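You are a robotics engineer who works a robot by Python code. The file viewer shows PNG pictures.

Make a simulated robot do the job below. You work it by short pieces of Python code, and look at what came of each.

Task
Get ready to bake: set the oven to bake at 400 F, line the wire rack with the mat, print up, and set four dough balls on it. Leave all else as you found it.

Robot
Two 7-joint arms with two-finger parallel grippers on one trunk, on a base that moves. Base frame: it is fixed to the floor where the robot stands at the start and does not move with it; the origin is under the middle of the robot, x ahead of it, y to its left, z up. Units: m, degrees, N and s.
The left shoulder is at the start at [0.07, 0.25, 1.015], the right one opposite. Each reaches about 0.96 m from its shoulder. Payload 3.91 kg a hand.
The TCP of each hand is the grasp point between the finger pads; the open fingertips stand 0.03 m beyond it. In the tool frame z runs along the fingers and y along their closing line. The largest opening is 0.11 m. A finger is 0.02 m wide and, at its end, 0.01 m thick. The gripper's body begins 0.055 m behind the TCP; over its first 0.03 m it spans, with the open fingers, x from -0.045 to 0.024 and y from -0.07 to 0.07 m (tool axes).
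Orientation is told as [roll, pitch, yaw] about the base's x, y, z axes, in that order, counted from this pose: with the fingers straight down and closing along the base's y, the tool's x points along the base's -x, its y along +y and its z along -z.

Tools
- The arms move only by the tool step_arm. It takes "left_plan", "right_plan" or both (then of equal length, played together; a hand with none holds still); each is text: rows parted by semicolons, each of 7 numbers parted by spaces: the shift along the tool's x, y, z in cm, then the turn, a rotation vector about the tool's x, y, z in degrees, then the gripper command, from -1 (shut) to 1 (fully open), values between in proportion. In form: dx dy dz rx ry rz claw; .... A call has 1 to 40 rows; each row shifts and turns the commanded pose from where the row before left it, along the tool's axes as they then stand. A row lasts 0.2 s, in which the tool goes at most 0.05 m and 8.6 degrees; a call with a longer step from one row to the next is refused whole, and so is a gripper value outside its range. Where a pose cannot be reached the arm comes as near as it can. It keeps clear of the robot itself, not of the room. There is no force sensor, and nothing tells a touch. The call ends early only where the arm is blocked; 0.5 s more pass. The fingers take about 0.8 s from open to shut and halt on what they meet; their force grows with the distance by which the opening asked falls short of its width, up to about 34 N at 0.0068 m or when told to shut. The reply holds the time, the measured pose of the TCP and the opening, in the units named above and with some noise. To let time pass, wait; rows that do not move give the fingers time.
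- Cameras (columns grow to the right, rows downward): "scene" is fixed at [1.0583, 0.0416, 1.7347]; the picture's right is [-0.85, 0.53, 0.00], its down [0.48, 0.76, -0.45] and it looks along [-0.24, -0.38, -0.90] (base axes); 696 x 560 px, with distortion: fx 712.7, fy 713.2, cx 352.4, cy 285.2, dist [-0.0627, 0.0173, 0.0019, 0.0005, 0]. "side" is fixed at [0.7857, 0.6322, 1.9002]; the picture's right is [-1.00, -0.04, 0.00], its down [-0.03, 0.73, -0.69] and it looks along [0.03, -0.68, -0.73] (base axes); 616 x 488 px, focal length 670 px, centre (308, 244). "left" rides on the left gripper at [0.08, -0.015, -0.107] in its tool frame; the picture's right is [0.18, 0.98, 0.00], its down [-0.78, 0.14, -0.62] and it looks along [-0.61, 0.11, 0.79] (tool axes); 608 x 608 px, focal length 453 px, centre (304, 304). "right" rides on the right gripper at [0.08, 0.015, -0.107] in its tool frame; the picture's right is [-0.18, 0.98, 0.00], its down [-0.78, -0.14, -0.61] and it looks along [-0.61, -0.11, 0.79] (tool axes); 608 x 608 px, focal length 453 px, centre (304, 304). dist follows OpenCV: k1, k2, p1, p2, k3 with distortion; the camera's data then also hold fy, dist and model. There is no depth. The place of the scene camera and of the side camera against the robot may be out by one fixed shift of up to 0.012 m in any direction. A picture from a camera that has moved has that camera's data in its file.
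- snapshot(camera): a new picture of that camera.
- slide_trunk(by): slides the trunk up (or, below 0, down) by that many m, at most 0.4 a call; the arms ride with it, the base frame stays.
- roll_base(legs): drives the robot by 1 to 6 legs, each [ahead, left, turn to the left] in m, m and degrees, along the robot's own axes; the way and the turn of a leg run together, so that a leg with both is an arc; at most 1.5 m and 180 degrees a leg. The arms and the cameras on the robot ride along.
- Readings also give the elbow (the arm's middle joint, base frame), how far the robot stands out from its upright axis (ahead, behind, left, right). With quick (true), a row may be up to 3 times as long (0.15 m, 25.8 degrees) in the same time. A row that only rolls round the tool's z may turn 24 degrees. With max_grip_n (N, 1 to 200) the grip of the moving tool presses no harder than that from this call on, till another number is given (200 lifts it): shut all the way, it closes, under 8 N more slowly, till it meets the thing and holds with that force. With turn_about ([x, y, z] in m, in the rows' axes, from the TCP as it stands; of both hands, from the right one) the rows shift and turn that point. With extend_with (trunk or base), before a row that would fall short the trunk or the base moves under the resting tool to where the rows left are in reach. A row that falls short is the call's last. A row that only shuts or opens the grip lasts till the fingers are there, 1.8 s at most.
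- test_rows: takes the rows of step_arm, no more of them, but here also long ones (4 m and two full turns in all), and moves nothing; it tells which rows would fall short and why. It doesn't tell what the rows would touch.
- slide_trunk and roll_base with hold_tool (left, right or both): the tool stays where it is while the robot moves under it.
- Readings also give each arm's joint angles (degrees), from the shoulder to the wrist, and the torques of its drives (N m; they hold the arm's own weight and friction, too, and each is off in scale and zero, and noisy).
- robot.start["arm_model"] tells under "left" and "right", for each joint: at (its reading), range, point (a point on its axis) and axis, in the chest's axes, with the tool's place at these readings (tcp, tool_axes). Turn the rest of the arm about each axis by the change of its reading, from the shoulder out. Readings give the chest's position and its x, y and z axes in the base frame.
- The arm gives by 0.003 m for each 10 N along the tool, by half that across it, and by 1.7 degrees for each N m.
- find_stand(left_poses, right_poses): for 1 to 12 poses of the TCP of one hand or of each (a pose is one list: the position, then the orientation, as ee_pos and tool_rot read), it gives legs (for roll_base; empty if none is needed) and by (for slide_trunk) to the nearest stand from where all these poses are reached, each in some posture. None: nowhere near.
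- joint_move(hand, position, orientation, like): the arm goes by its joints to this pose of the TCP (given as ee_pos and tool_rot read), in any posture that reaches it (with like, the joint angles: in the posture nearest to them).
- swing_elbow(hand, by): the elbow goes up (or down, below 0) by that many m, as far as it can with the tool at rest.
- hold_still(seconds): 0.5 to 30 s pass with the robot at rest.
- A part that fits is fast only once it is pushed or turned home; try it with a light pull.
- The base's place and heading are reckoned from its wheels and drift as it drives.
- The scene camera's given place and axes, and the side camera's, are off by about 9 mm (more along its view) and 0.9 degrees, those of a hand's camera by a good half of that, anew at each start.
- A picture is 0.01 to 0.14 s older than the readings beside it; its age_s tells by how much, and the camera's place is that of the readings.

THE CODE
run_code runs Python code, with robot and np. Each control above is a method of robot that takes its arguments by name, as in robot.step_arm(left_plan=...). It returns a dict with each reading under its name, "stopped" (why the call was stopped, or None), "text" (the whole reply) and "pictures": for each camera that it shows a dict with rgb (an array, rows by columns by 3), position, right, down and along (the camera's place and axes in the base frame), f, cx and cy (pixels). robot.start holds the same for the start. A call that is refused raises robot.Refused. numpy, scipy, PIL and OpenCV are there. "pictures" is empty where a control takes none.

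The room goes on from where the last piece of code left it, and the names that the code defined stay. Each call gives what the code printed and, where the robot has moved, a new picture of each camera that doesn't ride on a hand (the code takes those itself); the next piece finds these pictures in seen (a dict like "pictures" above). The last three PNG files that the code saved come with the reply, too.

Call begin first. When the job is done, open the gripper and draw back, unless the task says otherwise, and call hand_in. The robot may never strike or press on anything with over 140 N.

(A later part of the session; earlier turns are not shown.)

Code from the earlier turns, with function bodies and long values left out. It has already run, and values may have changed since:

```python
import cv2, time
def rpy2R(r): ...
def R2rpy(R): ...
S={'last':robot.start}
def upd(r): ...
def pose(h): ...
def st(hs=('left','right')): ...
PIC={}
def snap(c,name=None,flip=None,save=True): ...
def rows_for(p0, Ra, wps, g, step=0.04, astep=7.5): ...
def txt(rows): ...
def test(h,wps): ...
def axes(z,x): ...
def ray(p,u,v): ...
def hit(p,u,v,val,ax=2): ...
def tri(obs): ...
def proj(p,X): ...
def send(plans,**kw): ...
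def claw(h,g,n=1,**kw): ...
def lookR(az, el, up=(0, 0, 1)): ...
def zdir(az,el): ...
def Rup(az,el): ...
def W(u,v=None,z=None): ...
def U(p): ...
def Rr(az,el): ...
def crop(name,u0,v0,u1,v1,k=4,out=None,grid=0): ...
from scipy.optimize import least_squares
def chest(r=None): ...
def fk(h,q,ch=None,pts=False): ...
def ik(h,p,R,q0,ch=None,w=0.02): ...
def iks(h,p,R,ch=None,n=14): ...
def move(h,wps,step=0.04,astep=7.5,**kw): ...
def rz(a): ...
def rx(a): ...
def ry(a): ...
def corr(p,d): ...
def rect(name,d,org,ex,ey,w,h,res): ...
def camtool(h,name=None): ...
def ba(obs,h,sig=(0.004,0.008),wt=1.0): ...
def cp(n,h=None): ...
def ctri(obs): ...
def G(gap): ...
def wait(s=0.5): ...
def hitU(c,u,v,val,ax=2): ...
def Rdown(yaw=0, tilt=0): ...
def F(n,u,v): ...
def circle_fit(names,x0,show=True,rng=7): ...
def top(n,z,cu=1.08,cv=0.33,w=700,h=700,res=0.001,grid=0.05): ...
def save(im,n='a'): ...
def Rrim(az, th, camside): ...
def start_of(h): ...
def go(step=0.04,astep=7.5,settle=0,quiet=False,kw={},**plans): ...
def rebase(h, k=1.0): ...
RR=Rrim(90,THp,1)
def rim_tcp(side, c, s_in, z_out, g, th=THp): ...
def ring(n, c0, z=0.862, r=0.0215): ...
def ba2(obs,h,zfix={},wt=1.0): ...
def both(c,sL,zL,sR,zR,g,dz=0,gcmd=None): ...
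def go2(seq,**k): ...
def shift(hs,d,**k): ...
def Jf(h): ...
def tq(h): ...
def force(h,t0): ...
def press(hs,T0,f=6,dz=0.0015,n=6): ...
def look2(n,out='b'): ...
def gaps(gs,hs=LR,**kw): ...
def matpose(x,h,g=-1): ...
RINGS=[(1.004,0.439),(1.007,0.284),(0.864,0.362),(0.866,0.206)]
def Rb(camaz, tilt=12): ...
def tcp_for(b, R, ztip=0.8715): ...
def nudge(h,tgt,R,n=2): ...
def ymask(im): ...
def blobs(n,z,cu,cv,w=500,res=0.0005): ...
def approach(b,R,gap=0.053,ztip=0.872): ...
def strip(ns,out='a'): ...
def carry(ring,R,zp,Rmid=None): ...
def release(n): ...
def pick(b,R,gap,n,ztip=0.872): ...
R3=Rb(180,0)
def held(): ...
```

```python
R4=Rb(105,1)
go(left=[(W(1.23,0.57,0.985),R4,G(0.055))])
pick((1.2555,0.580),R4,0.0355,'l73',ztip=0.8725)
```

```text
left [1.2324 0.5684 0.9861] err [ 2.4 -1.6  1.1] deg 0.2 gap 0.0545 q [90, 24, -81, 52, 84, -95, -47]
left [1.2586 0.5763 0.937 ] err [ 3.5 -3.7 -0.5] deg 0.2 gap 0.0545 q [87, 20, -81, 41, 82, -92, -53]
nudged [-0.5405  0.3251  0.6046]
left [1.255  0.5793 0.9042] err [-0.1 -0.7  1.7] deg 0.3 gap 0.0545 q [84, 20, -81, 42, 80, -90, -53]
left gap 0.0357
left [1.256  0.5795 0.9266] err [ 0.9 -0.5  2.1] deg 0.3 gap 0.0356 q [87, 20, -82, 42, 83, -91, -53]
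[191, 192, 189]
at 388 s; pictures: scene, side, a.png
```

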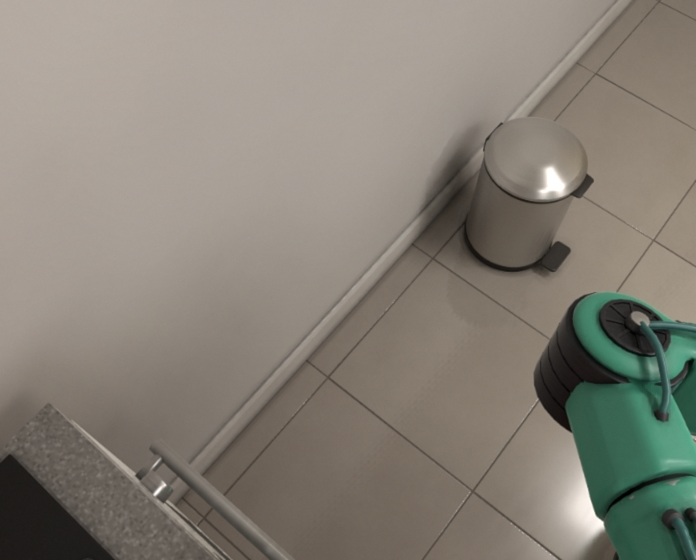

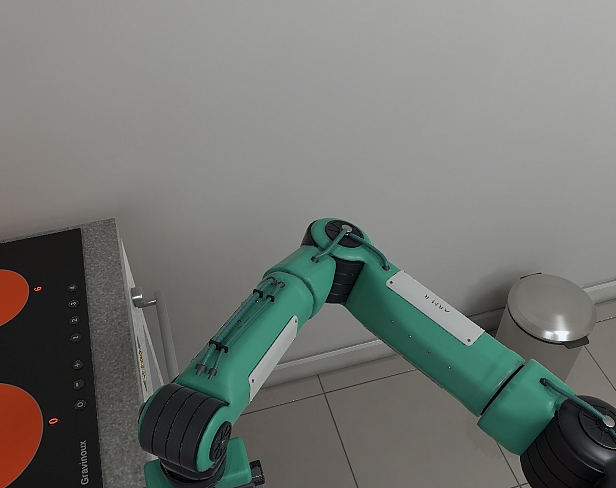

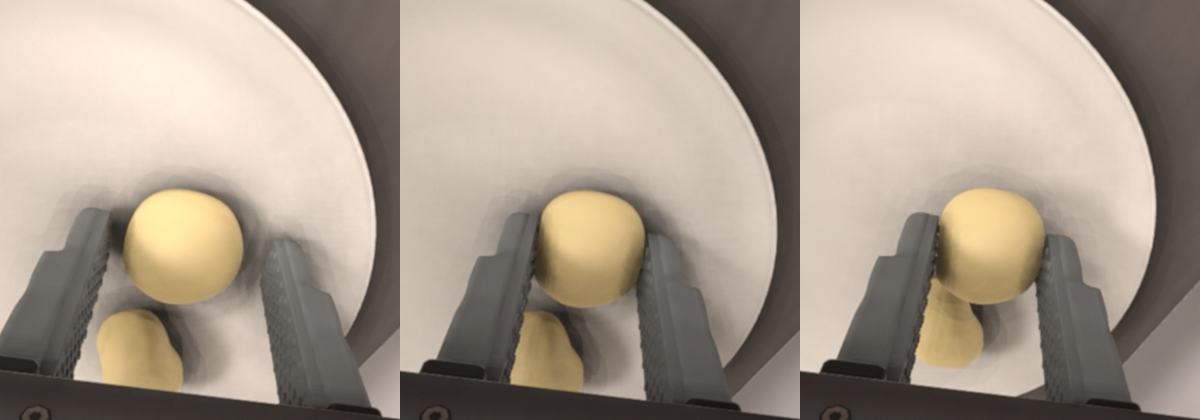

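```python
assert held()
carry(RINGS[1],Rb(120,1),0.9255)
assert held()
release('l74')
```

```text
ball edge row 189 fill 1.0
left [1.0046 0.2858 0.9626] err [-2.4  1.8  2.6] deg 0.3 gap 0.0356 q [86, 12, -81, 92, 84, -98, 19]
nudged [-0.5124  0.0354  1.5   ]
left [1.0078 0.2834 0.9285] err [ 0.8 -0.6  3. ] deg 0.4 gap 0.0356 q [83, 12, -83, 91, 82, -96, 19]
ball edge row 189 fill 1.0
left [1.0065 0.2845 0.988 ] err [-0.5  0.5  4. ] deg 0.3 gap 0.0575 q [88, 11, -80, 91, 86, -100, 19]
at 404 s; pictures: scene, side, a.png
```

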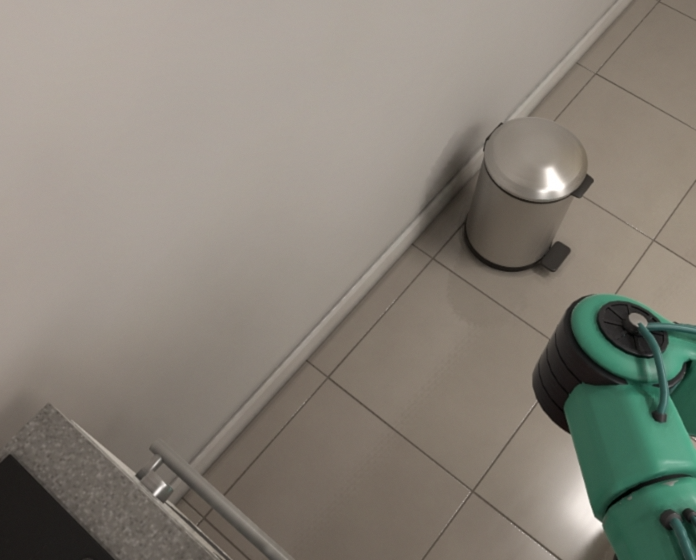

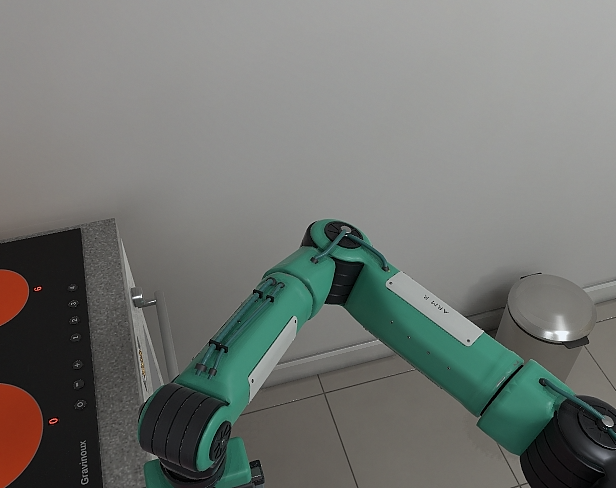

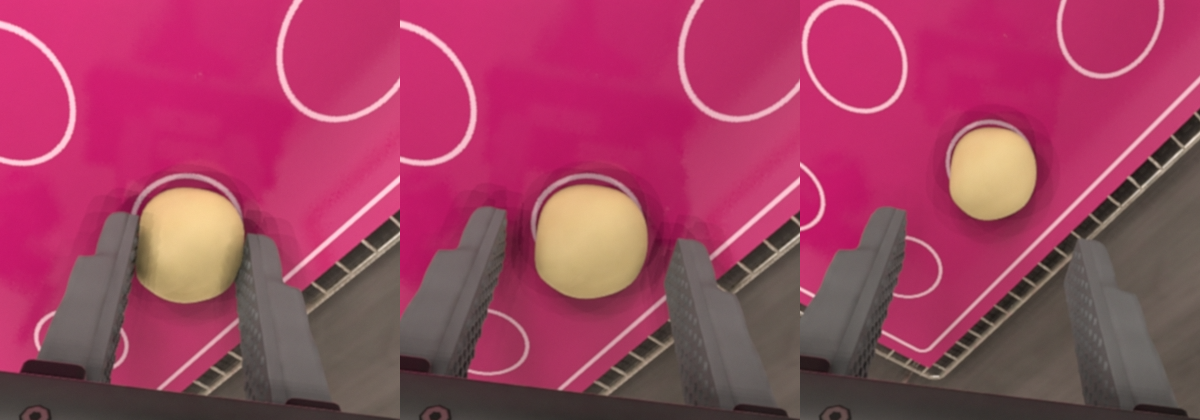

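```python
Robs=Rdown(70,42)@rz(180)
w=[(W(1.1,0.1,1.08),Rb(200,0)),(W(1.2,0.3,1.02),Robs),(W(1.21,0.37,0.94),Robs)]
test('right',w)
go(left=[(W(1.1,0.5,1.02),Rb(135,0),1),(W(1.21,0.59,0.97),Rdown(-45,20)@rz(180))],settle=1);snap('left','l75',flip=True)
go(right=w,settle=1,step=0.03);snap('right','r75',flip=True)
print(U(PIC['r75']['position']))
```

```text
every row is in reach
left [1.2111 0.5907 0.9723] err [1.1 0.7 2.3] deg 0.2 gap 0.1101 q [83, 38, -72, 72, 84, -81, -13]
right [1.2114 0.3698 0.9395] err [ 1.4 -0.2 -0.5] deg 0.2 gap 0.1095 q [80, 16, -78, 65, 96, -56, -28]
[1.1541 0.2513 0.9641]
at 412 s; pictures: scene, side, l75.png, r75.png
```

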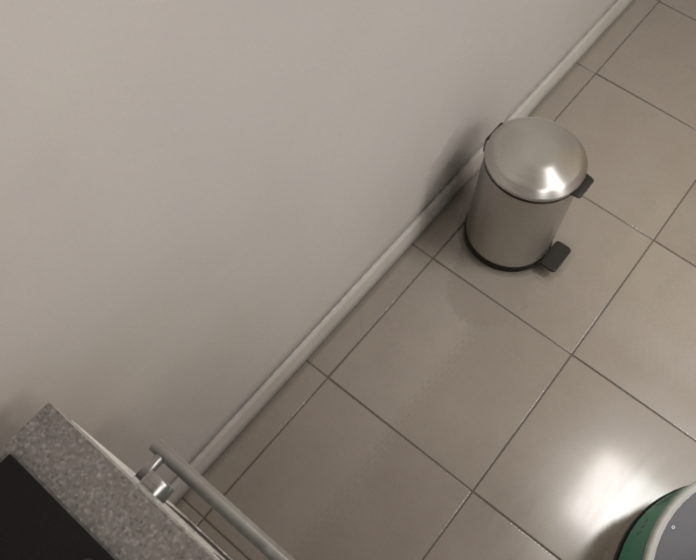

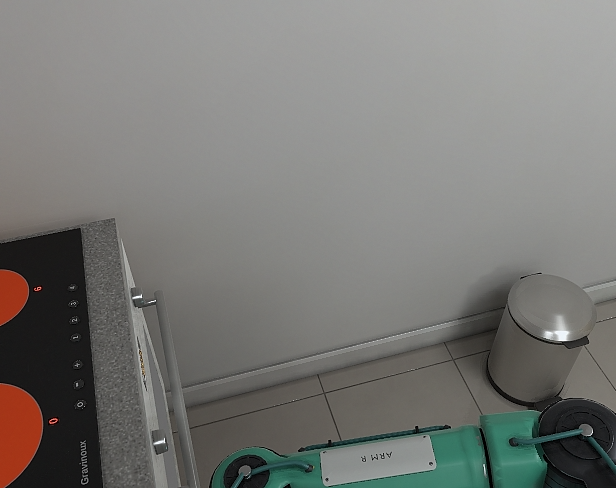

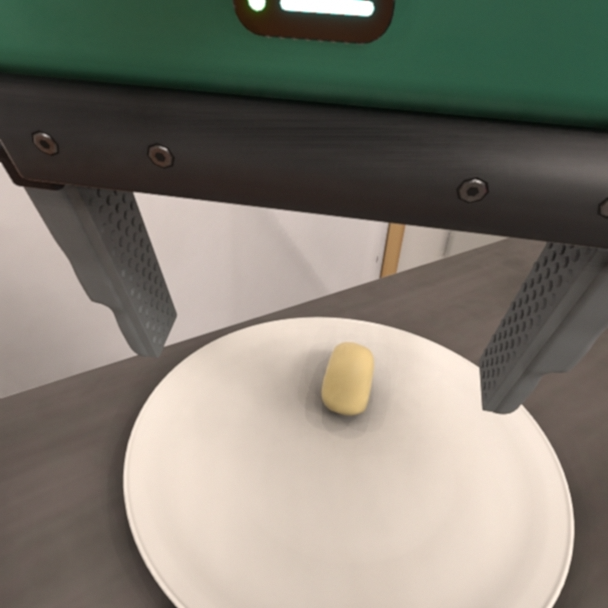

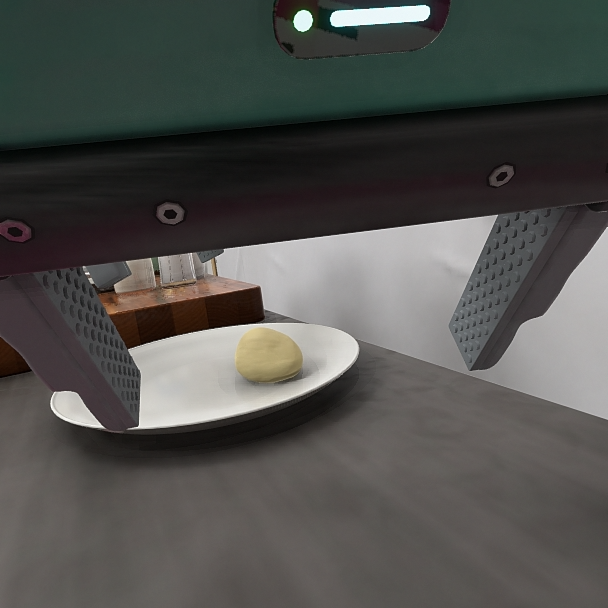

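```python
def sil(n,X0,rad=0.04):
    c=cp(n);im=cv2.GaussianBlur(PIC[n]['rgb'],(0,0),1).astype(float)
    m=(((im[...,1]-im[...,2])/(im[...,1]+1)>0.16)&(im[...,1]>0.72*im[...,0])&(im[...,1]>50)&(im[...,0]>im[...,1])).astype('u1')
    m=cv2.morphologyEx(m,cv2.MORPH_OPEN,np.ones((5,5),'u1'));uv=proj(c,X0)
    cs=[k for k in cv2.findContours(m,cv2.RETR_EXTERNAL,cv2.CHAIN_APPROX_NONE)[0] if len(k)>40]
    k=max(cs,key=lambda k:cv2.pointPolygonTest(k,tuple(map(float,uv)),True))
    return k[:,0,:].astype(float)
def efit(ns,X0):
    planes=[]
    for n in ns:
        c=cp(n);P=sil(n,X0);H=cv2.convexHull(P.astype('f4'))[:,0,:]
        for a in np.radians(np.arange(0,360,15)):
            d=np.array([np.cos(a),np.sin(a)]);q=H[(H@d).argmax()]+0.5*d;t=np.array([-d[1],d[0]])
            o,r1=ray(c,*(q-10*t));_,r2=ray(c,*(q+10*t));nn=np.cross(r1,r2);nn/=np.linalg.norm(nn)
            if nn@(ray(c,*(q+10*d))[1])<0: nn=-nn
            planes.append((U(nn),nn@o,ns.index(n)))
    N=np.array([p[0] for p in planes]);D=np.array([p[1] for p in planes]);I=np.array([p[2] for p in planes])
    def M(x): return np.array([[x[3],x[6],x[7]],[x[6],x[4],x[8]],[x[7],x[8],x[5]]])
    def f(x):
        off=x[9:].reshape(-1,3)
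        return np.r_[(np.sum(N*(x[:3]+off[I]),1)+np.linalg.norm(N@M(x),axis=1)-D),off.ravel()*0.3,(x[3:6]-0.019)*0.02,x[6:9]*0.02]*1000
    s=least_squares(f,np.r_[U(X0),[0.019]*3,0,0,0,np.zeros(3*len(ns))],x_scale=0.01)
    w,V=np.linalg.eigh(M(s.x))
    print('centre',s.x[:3],'diam mm',(w*2000).round(1),'axes az/el',[(int(np.degrees(np.arctan2(v[1],v[0]))%180),int(abs(np.degrees(np.arcsin(v[2]))))) for v in V.T],'rms',np.sqrt(np.mean(s.fun**2)).round(2))
    return s.x[:3],w*2,V
c4,w4,V4=efit(['l60','l61','l72','l75','r75'],W(1.26,0.526,0.882))
efit(['l50','l51','l52'],W(1.2585,0.5245,0.88));
```

```text
centre [1.2591 0.5271 0.8838] diam mm [29.9 38.4 47.7] axes az/el [(43, 0), (132, 83), (133, 6)] rms 0.72
centre [1.2557 0.5247 0.8838] diam mm [33.8 39.3 42.8] axes az/el [(169, 66), (91, 5), (3, 22)] rms 0.51
at 412 s; pictures: none, as the robot has not moved
```

```python
R5=Rb(223,1)
go(left=[(W(1.23,0.56,0.99),R5,G(0.058))])
P5=approach(c4[:2],R5,gap=0.058,ztip=0.8735)
snap('left','l76a',save=False)
send({'left':[[0]*6+[G(g)] for g in(0.054,0.05,0.046,0.042,0.038,0.038,0.038,0.038)]},max_grip_n=4);wait(1);print(S['last']['left_finger_gap'])
snap('left','l76b',save=False)
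claw('left',G(0.056));wait(1)
snap('left','l76c',save=False);snap('right','r76',save=False)
strip(['l76a','l76b','l76c'])
save(cv2.resize(PIC['r76']['rgb'][::-1,::-1][250:450,150:400],None,fx=3,fy=3,interpolation=cv2.INTER_CUBIC),'b')
```

```text
left [1.2321 0.5606 0.9921] err [2.1 0.6 2.1] deg 0.1 gap 0.0679 q [89, 23, -75, 52, 80, -99, 72]
left [1.2598 0.5275 0.9419] err [1.1 0.4 3.4] deg 0.5 gap 0.0578 q [86, 15, -76, 40, 76, -94, 68]
nudged [-0.3248 -0.7861  0.5046]
left [1.259  0.5271 0.9044] err [ 0.2 -0.   0.9] deg 0.5 gap 0.0578 q [83, 15, -76, 41, 76, -91, 68]
0.0378
left gap 0.0558
at 426 s; pictures: scene, side, a.png, b.png
```

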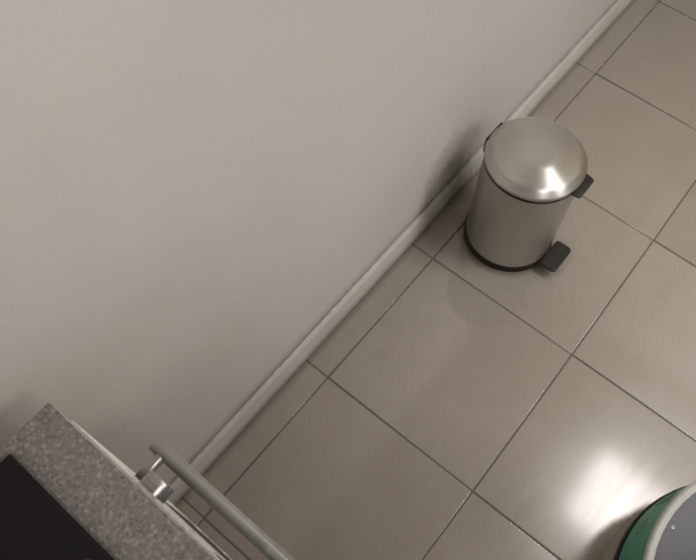

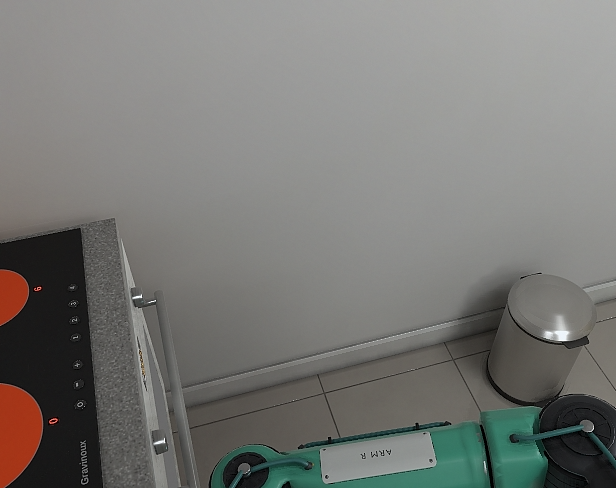

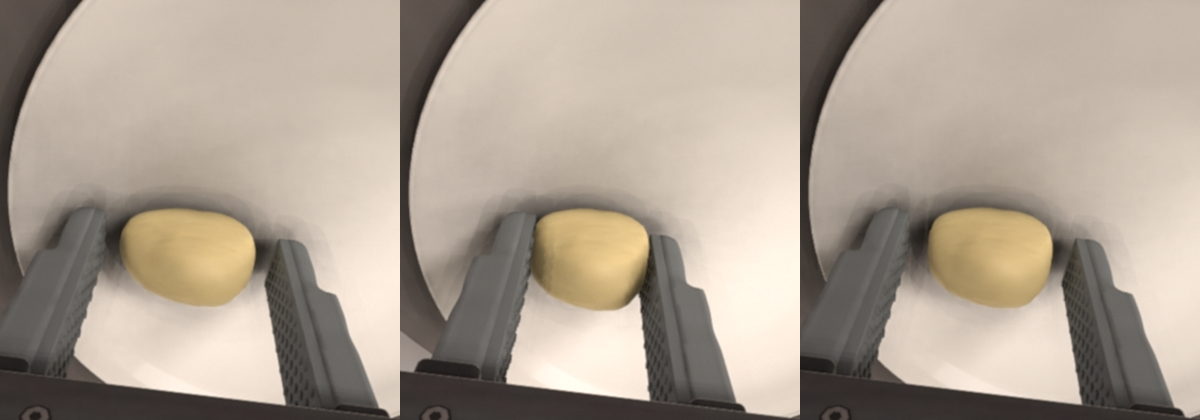

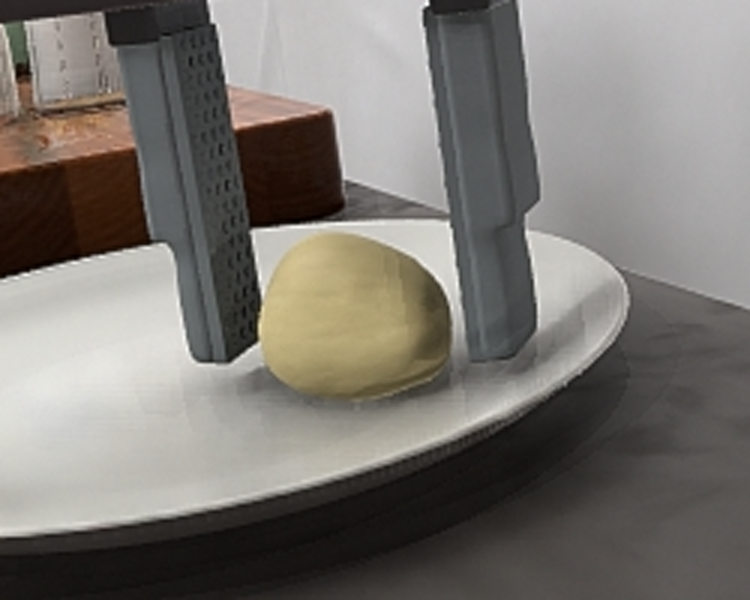

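```python
send({'left':[[0]*6+[G(g)] for g in(0.05,0.046,0.042,0.0385,0.035,0.0315,0.0315,0.0315,0.0315)]},max_grip_n=5);wait(1.5);print(S['last']['left_finger_gap'])
snap('left','l77b',save=False)
claw('left',G(0.056));wait(1)
snap('left','l77c',save=False)
def survey(c,tag):
    shift(['left'],[0,0,0.05],step=0.012,quiet=True)
    go(left=[(W(c[0]-0.02,c[1],0.975),Rb(223,0),1)],settle=1,quiet=True);snap('left','l'+tag+'1',save=False)
    go(left=[(W(c[0]-0.02,c[1]+0.01,0.975),Rb(135,0),1)],settle=1,quiet=True);snap('left','l'+tag+'2',save=False)
    go(left=[(W(c[0]-0.04,c[1]+0.045,0.955),Rdown(-45,35)@rz(180),1)],settle=1,quiet=True);snap('left','l'+tag+'3',save=False)
    snap('right','r'+tag,save=False)
    ns=['l'+tag+'1','l'+tag+'2','l'+tag+'3','r'+tag];X0=W(c[0],c[1],0.883)
    out=efit(ns,X0);ims=[]
    for n in ns:
        k=cp(n);uv=proj(k,W(out[0]));d=(W(out[0])-k['position'])@k['along'];hw=0.04*k['f']/d
        M=np.array([[2*hw/300,0,uv[0]-hw],[0,2*hw/300,uv[1]-hw]])
        ims.append(cv2.warpAffine(PIC[n]['rgb'],M,(300,300),flags=cv2.INTER_CUBIC|cv2.WARP_INVERSE_MAP)[::-1,::-1])
    save(np.hstack(ims),'b');return out
c4,w4,V4=survey(c4,'78')
strip(['l76c','l77b','l77c'])
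```

```text
0.0311
left gap 0.0559
centre [1.259  0.5267 0.8833] diam mm [33.4 39.8 41.9] axes az/el [(51, 6), (139, 15), (164, 73)] rms 0.8
at 440 s; pictures: scene, side, b.png, a.png
```

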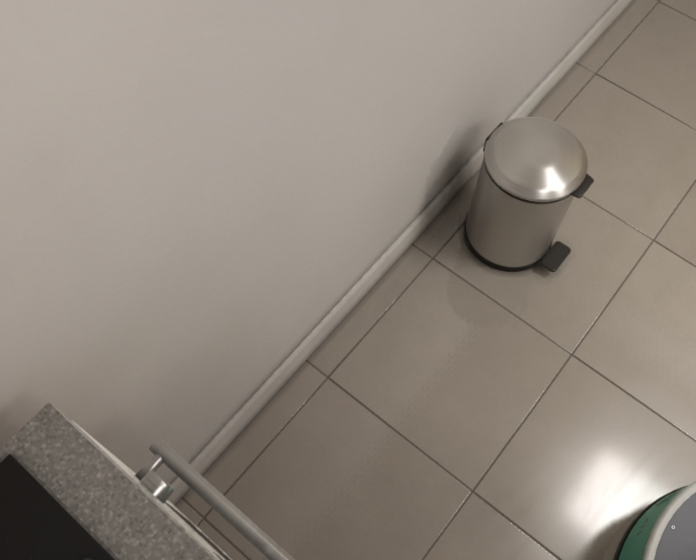

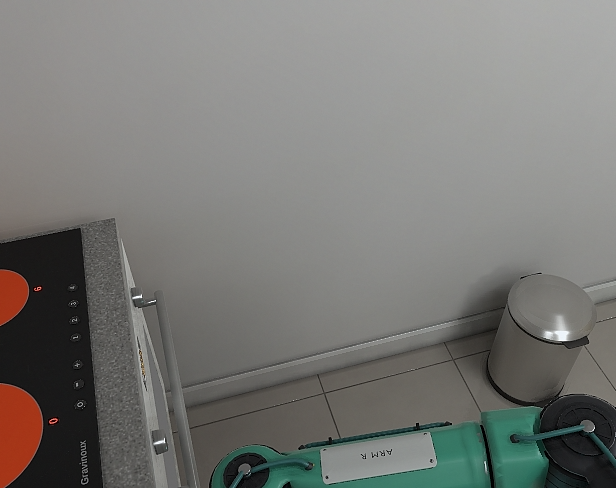

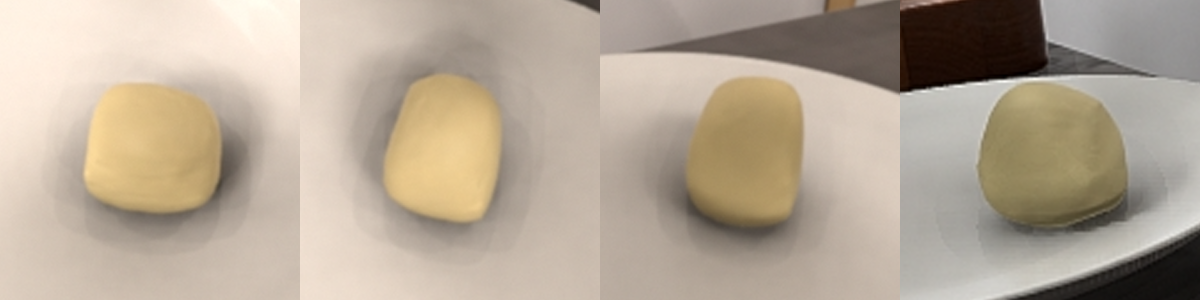

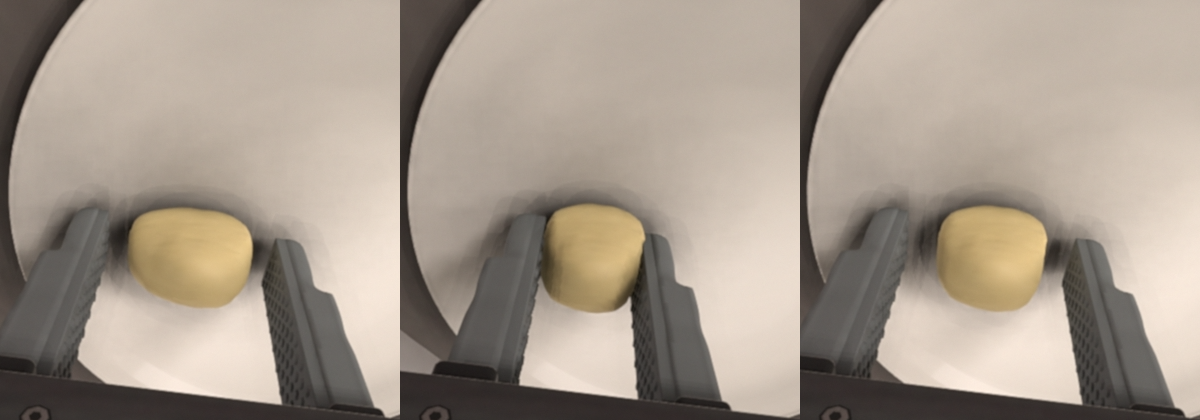

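```python
def pat(c,ztip,R,off=(0,0)):
    P=W(c[0]+off[0],c[1]+off[1],ztip+0.03)
    go(left=[(P+[0,0,0.06],R,G(0.005))],step=0.02,settle=8,quiet=True,kw=dict(max_grip_n=5))
    go(left=[(P+[0,0,0.02],R)],step=0.01,settle=1,quiet=True);nudge('left',P+[0,0,0.02],R)
    go(left=[(P,R)],step=0.003,settle=5)
    snap('right','rpat',save=False)
    go(left=[(P+[0,0,0.025],R)],step=0.004,settle=2,quiet=True)
    snap('right','rpat2',save=False)
    save(np.hstack([cv2.resize(PIC[n]['rgb'][::-1,::-1][270:420,190:350],None,fx=3,fy=3,interpolation=cv2.INTER_CUBIC) for n in('rpat','rpat2')]),'c')
pat(c4,0.8945,Rb(223,0),(-0.0012,0.0012))
c4,w4,V4=survey(c4,'79')
```

```text
nudged [ 0.1928 -0.4126 -0.1   ]
left [1.2575 0.5264 0.9242] err [-0.3 -1.5 -0.3] deg 0.4 gap 0.0042 q [84, 14, -74, 39, 75, -94, 67]
centre [1.2576 0.5267 0.883 ] diam mm [33.7 38.9 42.1] axes az/el [(49, 11), (49, 78), (139, 0)] rms 0.82
at 459 s; pictures: scene, side, c.png, b.png
```

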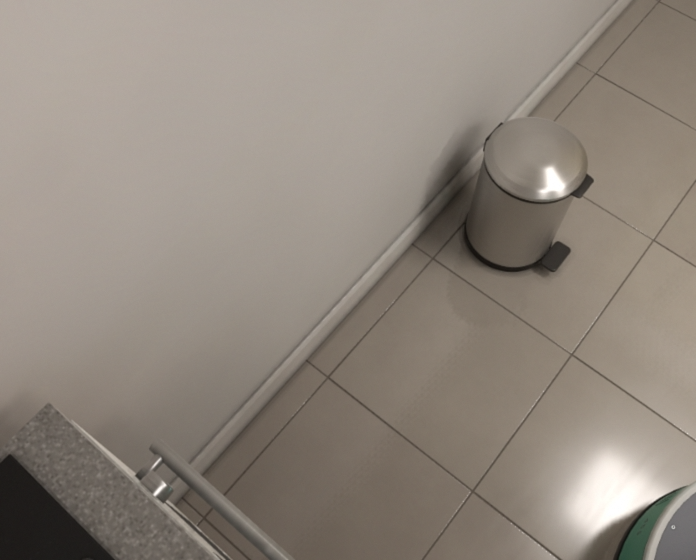

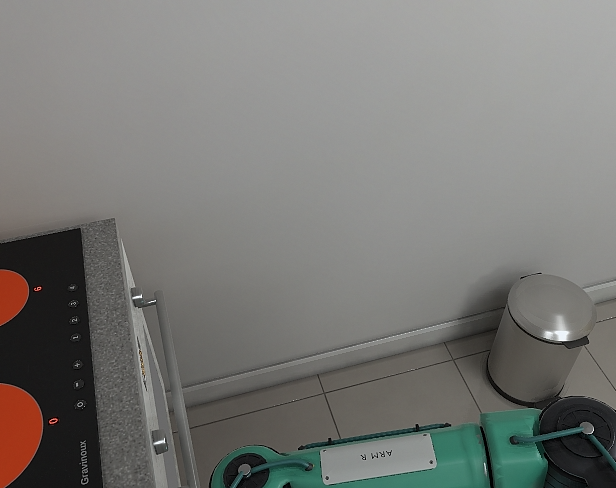

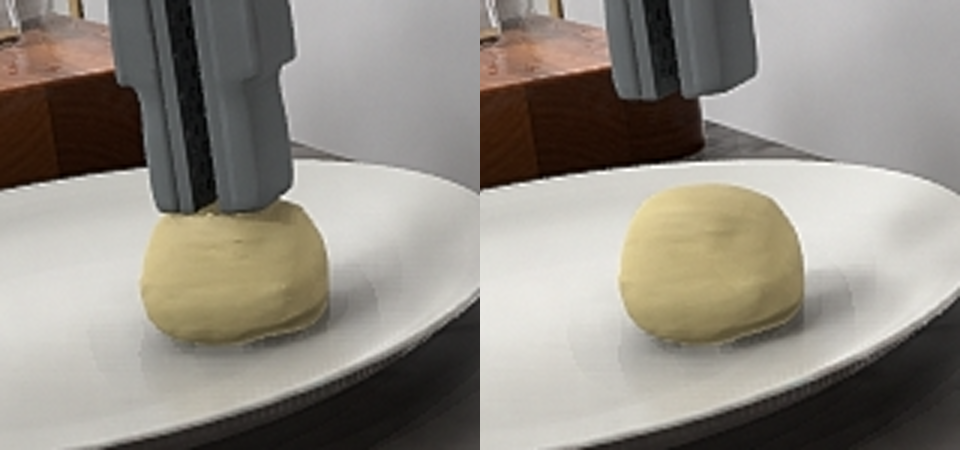

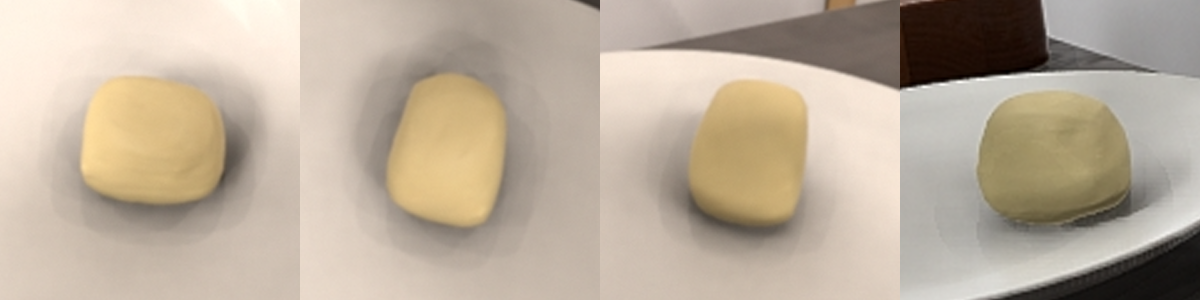

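```python
def squeeze(c,camaz,gmin,n,ztip=0.873):
    R=Rb(camaz,1);P=tcp_for(c,R,ztip)
    go(left=[(P+[0,0,0.045],R,G(0.058))],step=0.03,settle=4,quiet=True,kw=dict(max_grip_n=5))
    nudge('left',P+[0,0,0.045],R)
    go(left=[(P,R)],step=0.008,settle=1)
    snap('left',n+'a',save=False)
    gs=list(np.arange(gmin,0.055,0.0035)[::-1])+[gmin]*3
    send({'left':[[0]*6+[G(g)] for g in gs]});wait(1.5);print(S['last']['left_finger_gap'])
    snap('left',n+'b',save=False)
    claw('left',G(0.058));wait(0.5)
    snap('left',n+'c',save=False)
    go(left=[(P+[0,0,0.045],R)],step=0.012,quiet=True)
    return np.hstack([PIC[n+k]['rgb'][140:360,160:420] for k in 'abc'])
i1=squeeze(c4[:2],186,0.033,'l80')
save(i1,'a')
snap('left','l80d',save=False)
for P in blobs('l80d',0.883,1.25,0.53):
    print(P.mean(0),[round(float(np.ptp(P@[np.cos(a),np.sin(a)]))*1000,1) for a in np.radians([0,45,90,135])])
save(top('l80d',0.883,1.2576,0.5267,400,400,0.0003,0.01),'b')
```

```text
nudged [-0.8364 -1.0521  0.4046]
left [1.257  0.5257 0.9033] err [-0.2 -1.1  0.3] deg 0.4 gap 0.0592 q [82, 14, -74, 40, 74, -92, 30]
0.0325
left gap 0.0575
[1.2604 0.5265] [44.0, 34.3, 35.5, 38.5]
at 471 s; pictures: scene, side, a.png, b.png
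```

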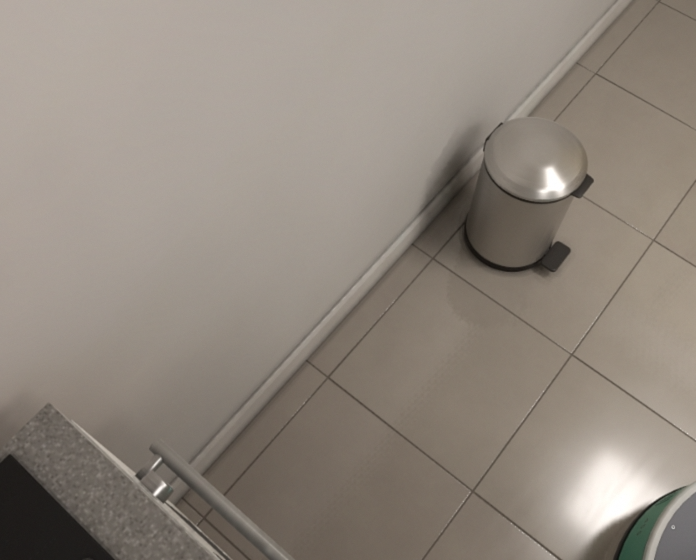

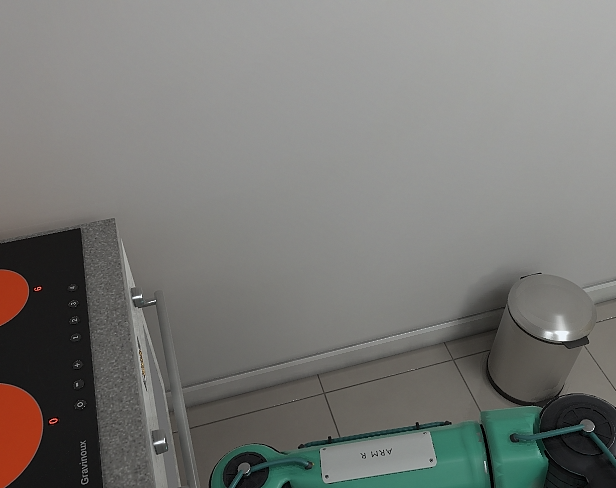

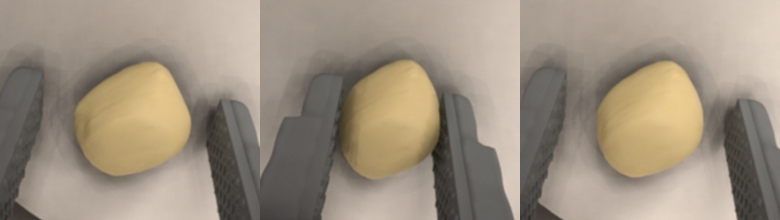

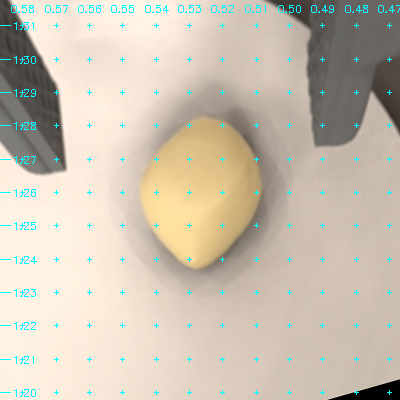

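```python
i1=squeeze((1.258,0.5268),264,0.033,'l81',ztip=0.8735)
save(i1,'a')
c4,w4,V4=survey(c4,'82')
```

```text
nudged [ 0.2337 -0.0047  0.5046]
left [1.2575 0.5258 0.905 ] err [-0.1 -1.   1.5] deg 0.3 gap 0.0575 q [80, 14, -69, 41, 69, -93, 108]
0.0328
left gap 0.058
centre [1.2588 0.5271 0.8828] diam mm [33.3 40.2 40.6] axes az/el [(41, 4), (121, 65), (133, 23)] rms 0.7
at 491 s; pictures: scene, side, a.png, b.png
```

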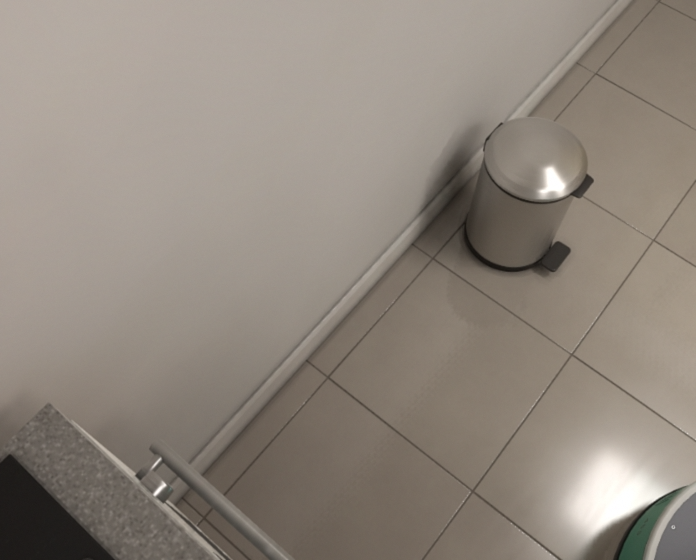

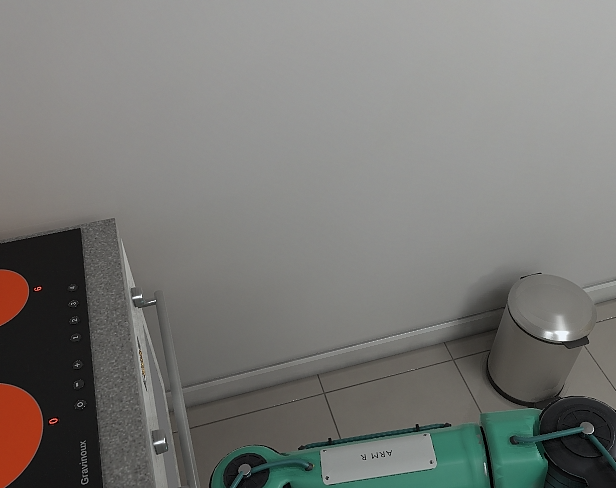

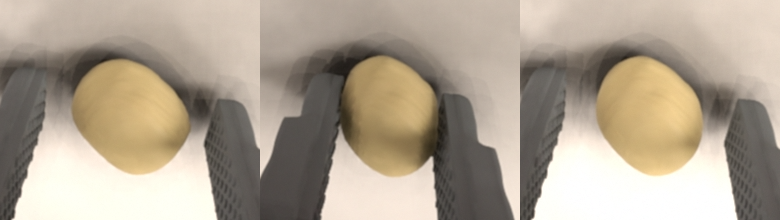

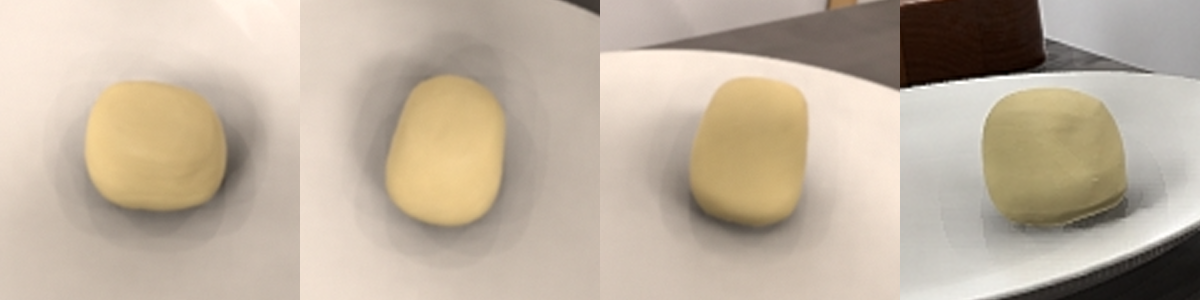

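```python
i1=squeeze(c4[:2],221,0.029,'l83',ztip=0.873);save(i1,'a')
pat(c4,0.8905,Rb(221,0))
c4,w4,V4=survey(c4,'84')
```

```text
nudged [ 1.6486 -0.5578  0.4046]
left [1.2603 0.5262 0.9023] err [ 1.8 -0.9 -0.7] deg 0.3 gap 0.0572 q [80, 13, -66, 40, 67, -94, 64]
0.0293
left gap 0.0582
nudged [ 0.6776 -0.3694  0.4   ]
left [1.2594 0.5262 0.9189] err [ 0.6 -1.  -1.6] deg 0.1 gap 0.0047 q [82, 12, -66, 38, 68, -97, 64]
centre [1.2595 0.526  0.8811] diam mm [35.9 37.  41.9] axes az/el [(179, 80), (51, 6), (140, 7)] rms 0.8
at 520 s; pictures: scene, side, a.png, c.png, b.png
```

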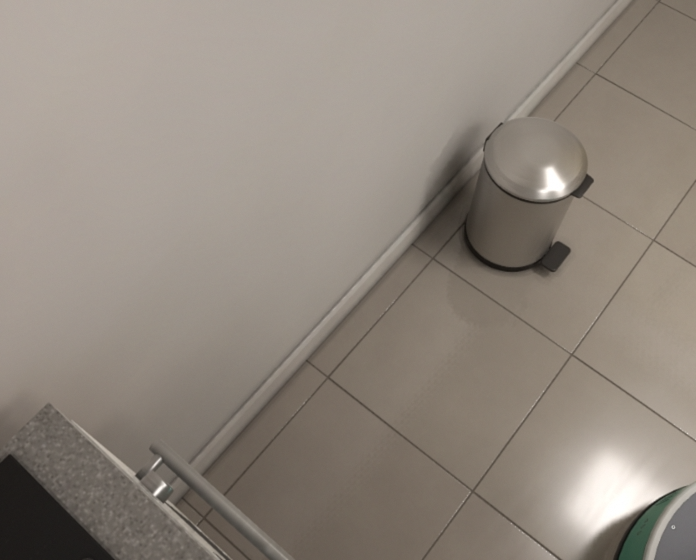

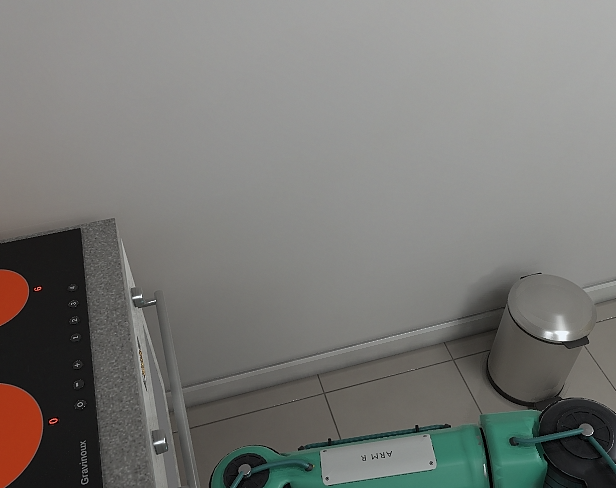

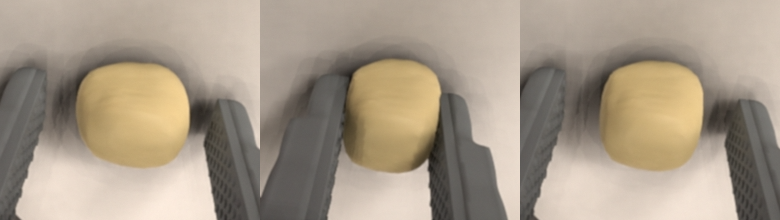

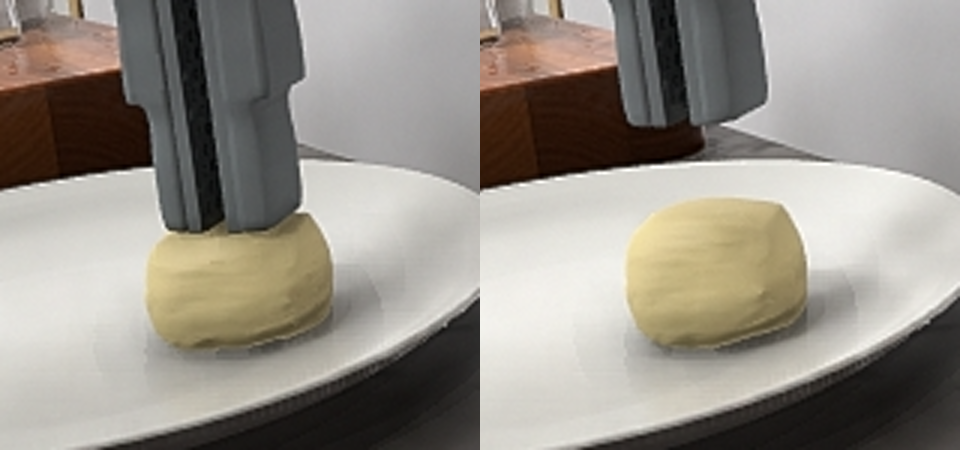

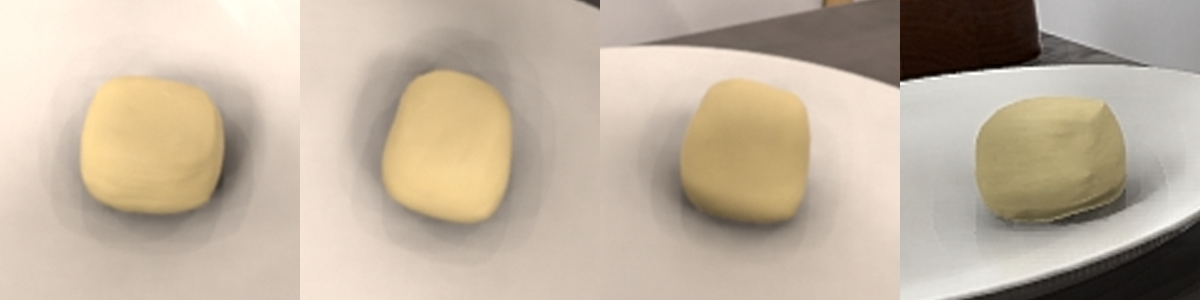

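```python
i1=squeeze((1.259,0.5262),182,0.0335,'l85',ztip=0.873)
i2=squeeze((1.259,0.5262),264,0.034,'l86',ztip=0.873)
save(np.vstack([i1,i2]),'a')
c4,w4,V4=survey(c4,'87')
```

```text
nudged [ 0.368  -1.3626 -0.8954]
left [1.2584 0.5251 0.9018] err [-0.2 -1.1 -1.2] deg 0.3 gap 0.0576 q [81, 13, -69, 39, 69, -94, 26]
0.0339
left gap 0.0578
nudged [-0.4229 -1.2064 -0.4954]
left [1.2592 0.5254 0.9035] err [ 0.6 -0.8  0.5] deg 0.3 gap 0.0578 q [79, 13, -63, 40, 63, -95, 107]
0.0331
left gap 0.0585
centre [1.2605 0.5254 0.8819] diam mm [36.6 37.2 40.8] axes az/el [(38, 6), (85, 81), (128, 6)] rms 0.74
at 556 s; pictures: scene, side, a.png, b.png
```

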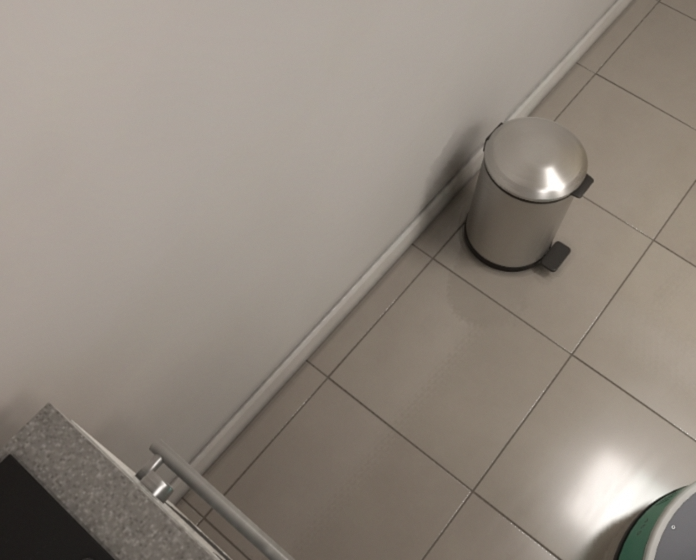

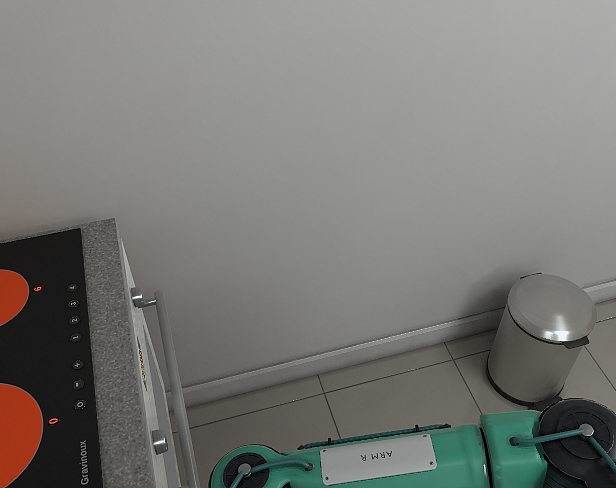

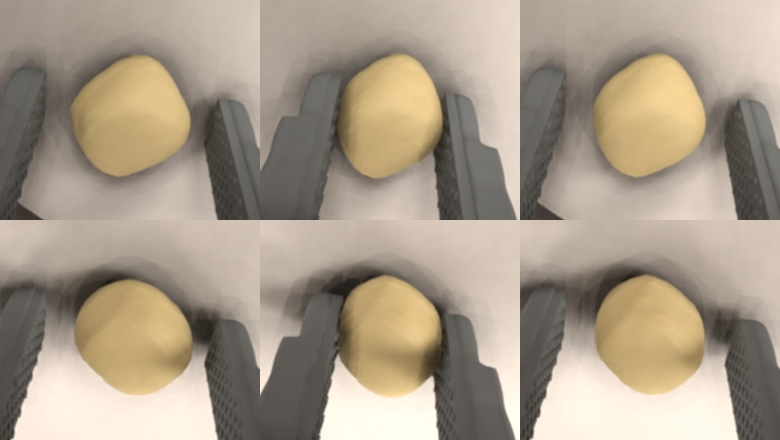

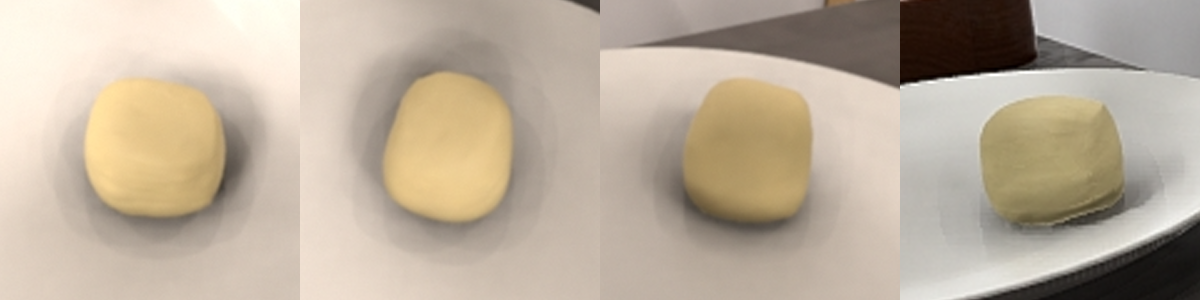

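```python
go(right=[(W(1.21,0.28,1.0),Robs),(W(1.225,0.15,1.02),RR,G(0.022))],step=0.03)
R6=Rb(218,1)
go(left=[(W(1.24,0.55,0.985),R6,G(0.055))],settle=3)
pick((1.2595,0.5258),R6,0.0325,'l88',ztip=0.873)
```

```text
right [1.2261 0.1504 1.0194] err [ 1.1  0.4 -0.6] deg 0.4 gap 0.0224 q [84, 30, -72, 50, 128, -80, 17]
left [1.24   0.5484 0.9836] err [ 0.  -1.6 -1.4] deg 0.2 gap 0.0583 q [85, 19, -65, 49, 70, -103, 64]
left [1.2587 0.5233 0.9386] err [-0.4 -2.5  0.6] deg 0.3 gap 0.0555 q [83, 13, -65, 40, 67, -98, 61]
nudged [ 0.5924  0.2724 -1.5954]
left [1.2595 0.5265 0.9022] err [ 0.4  0.7 -0.8] deg 0.2 gap 0.0555 q [81, 14, -68, 40, 69, -94, 62]
left gap 0.0301
left [1.2602 0.5272 0.9234] err [ 1.1  1.4 -1.6] deg 0.4 gap 0.0323 q [82, 14, -68, 40, 69, -96, 62]
[201, 200, 199]
at 571 s; pictures: scene, side, a.png
```

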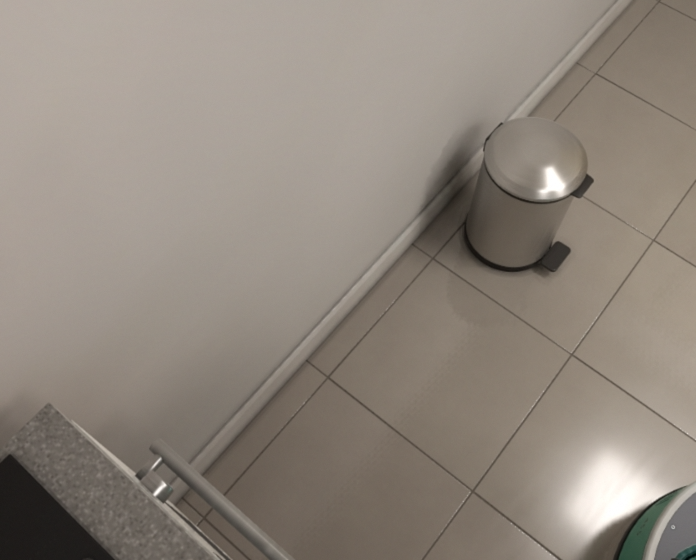

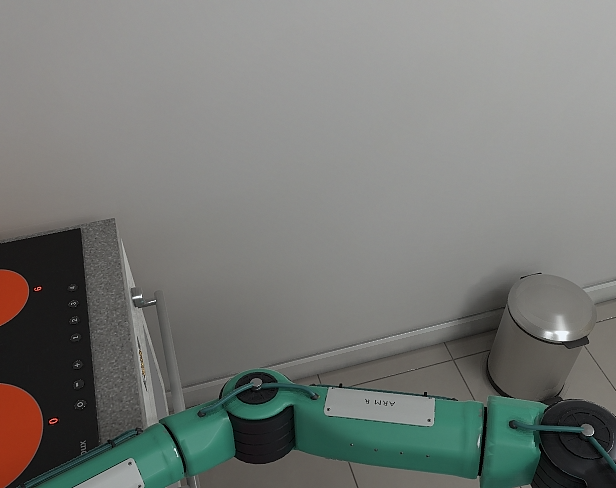

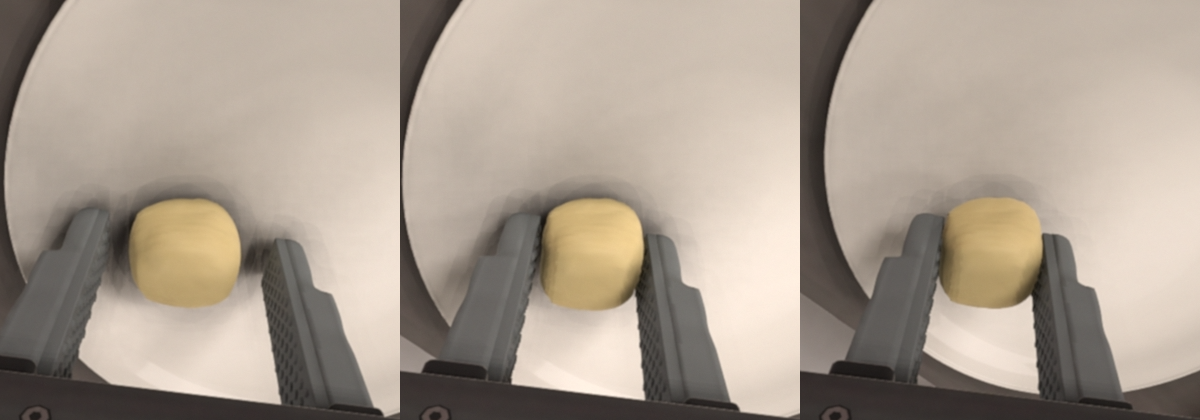

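```python
wait(1);assert held()
carry(RINGS[0],Rb(200,1),0.9235)
assert held()
release('l89')
```

```text
ball edge row 198 fill 1.0
left [1.0058 0.4403 0.9588] err [ 1.8  1.3 -1.2] deg 0.3 gap 0.0323 q [80, 32, -75, 105, 83, -101, 91]
nudged [ 0.164  -0.8402 -0.4   ]
left [1.0031 0.439  0.9229] err [-0.9  0.  -0.6] deg 0.2 gap 0.0323 q [78, 32, -77, 105, 80, -98, 91]
ball edge row 198 fill 1.0
left [1.0046 0.4388 0.9822] err [ 0.6 -0.2  0.2] deg 0.2 gap 0.0584 q [83, 32, -74, 104, 86, -103, 92]
at 586 s; pictures: scene, side, a.png
```

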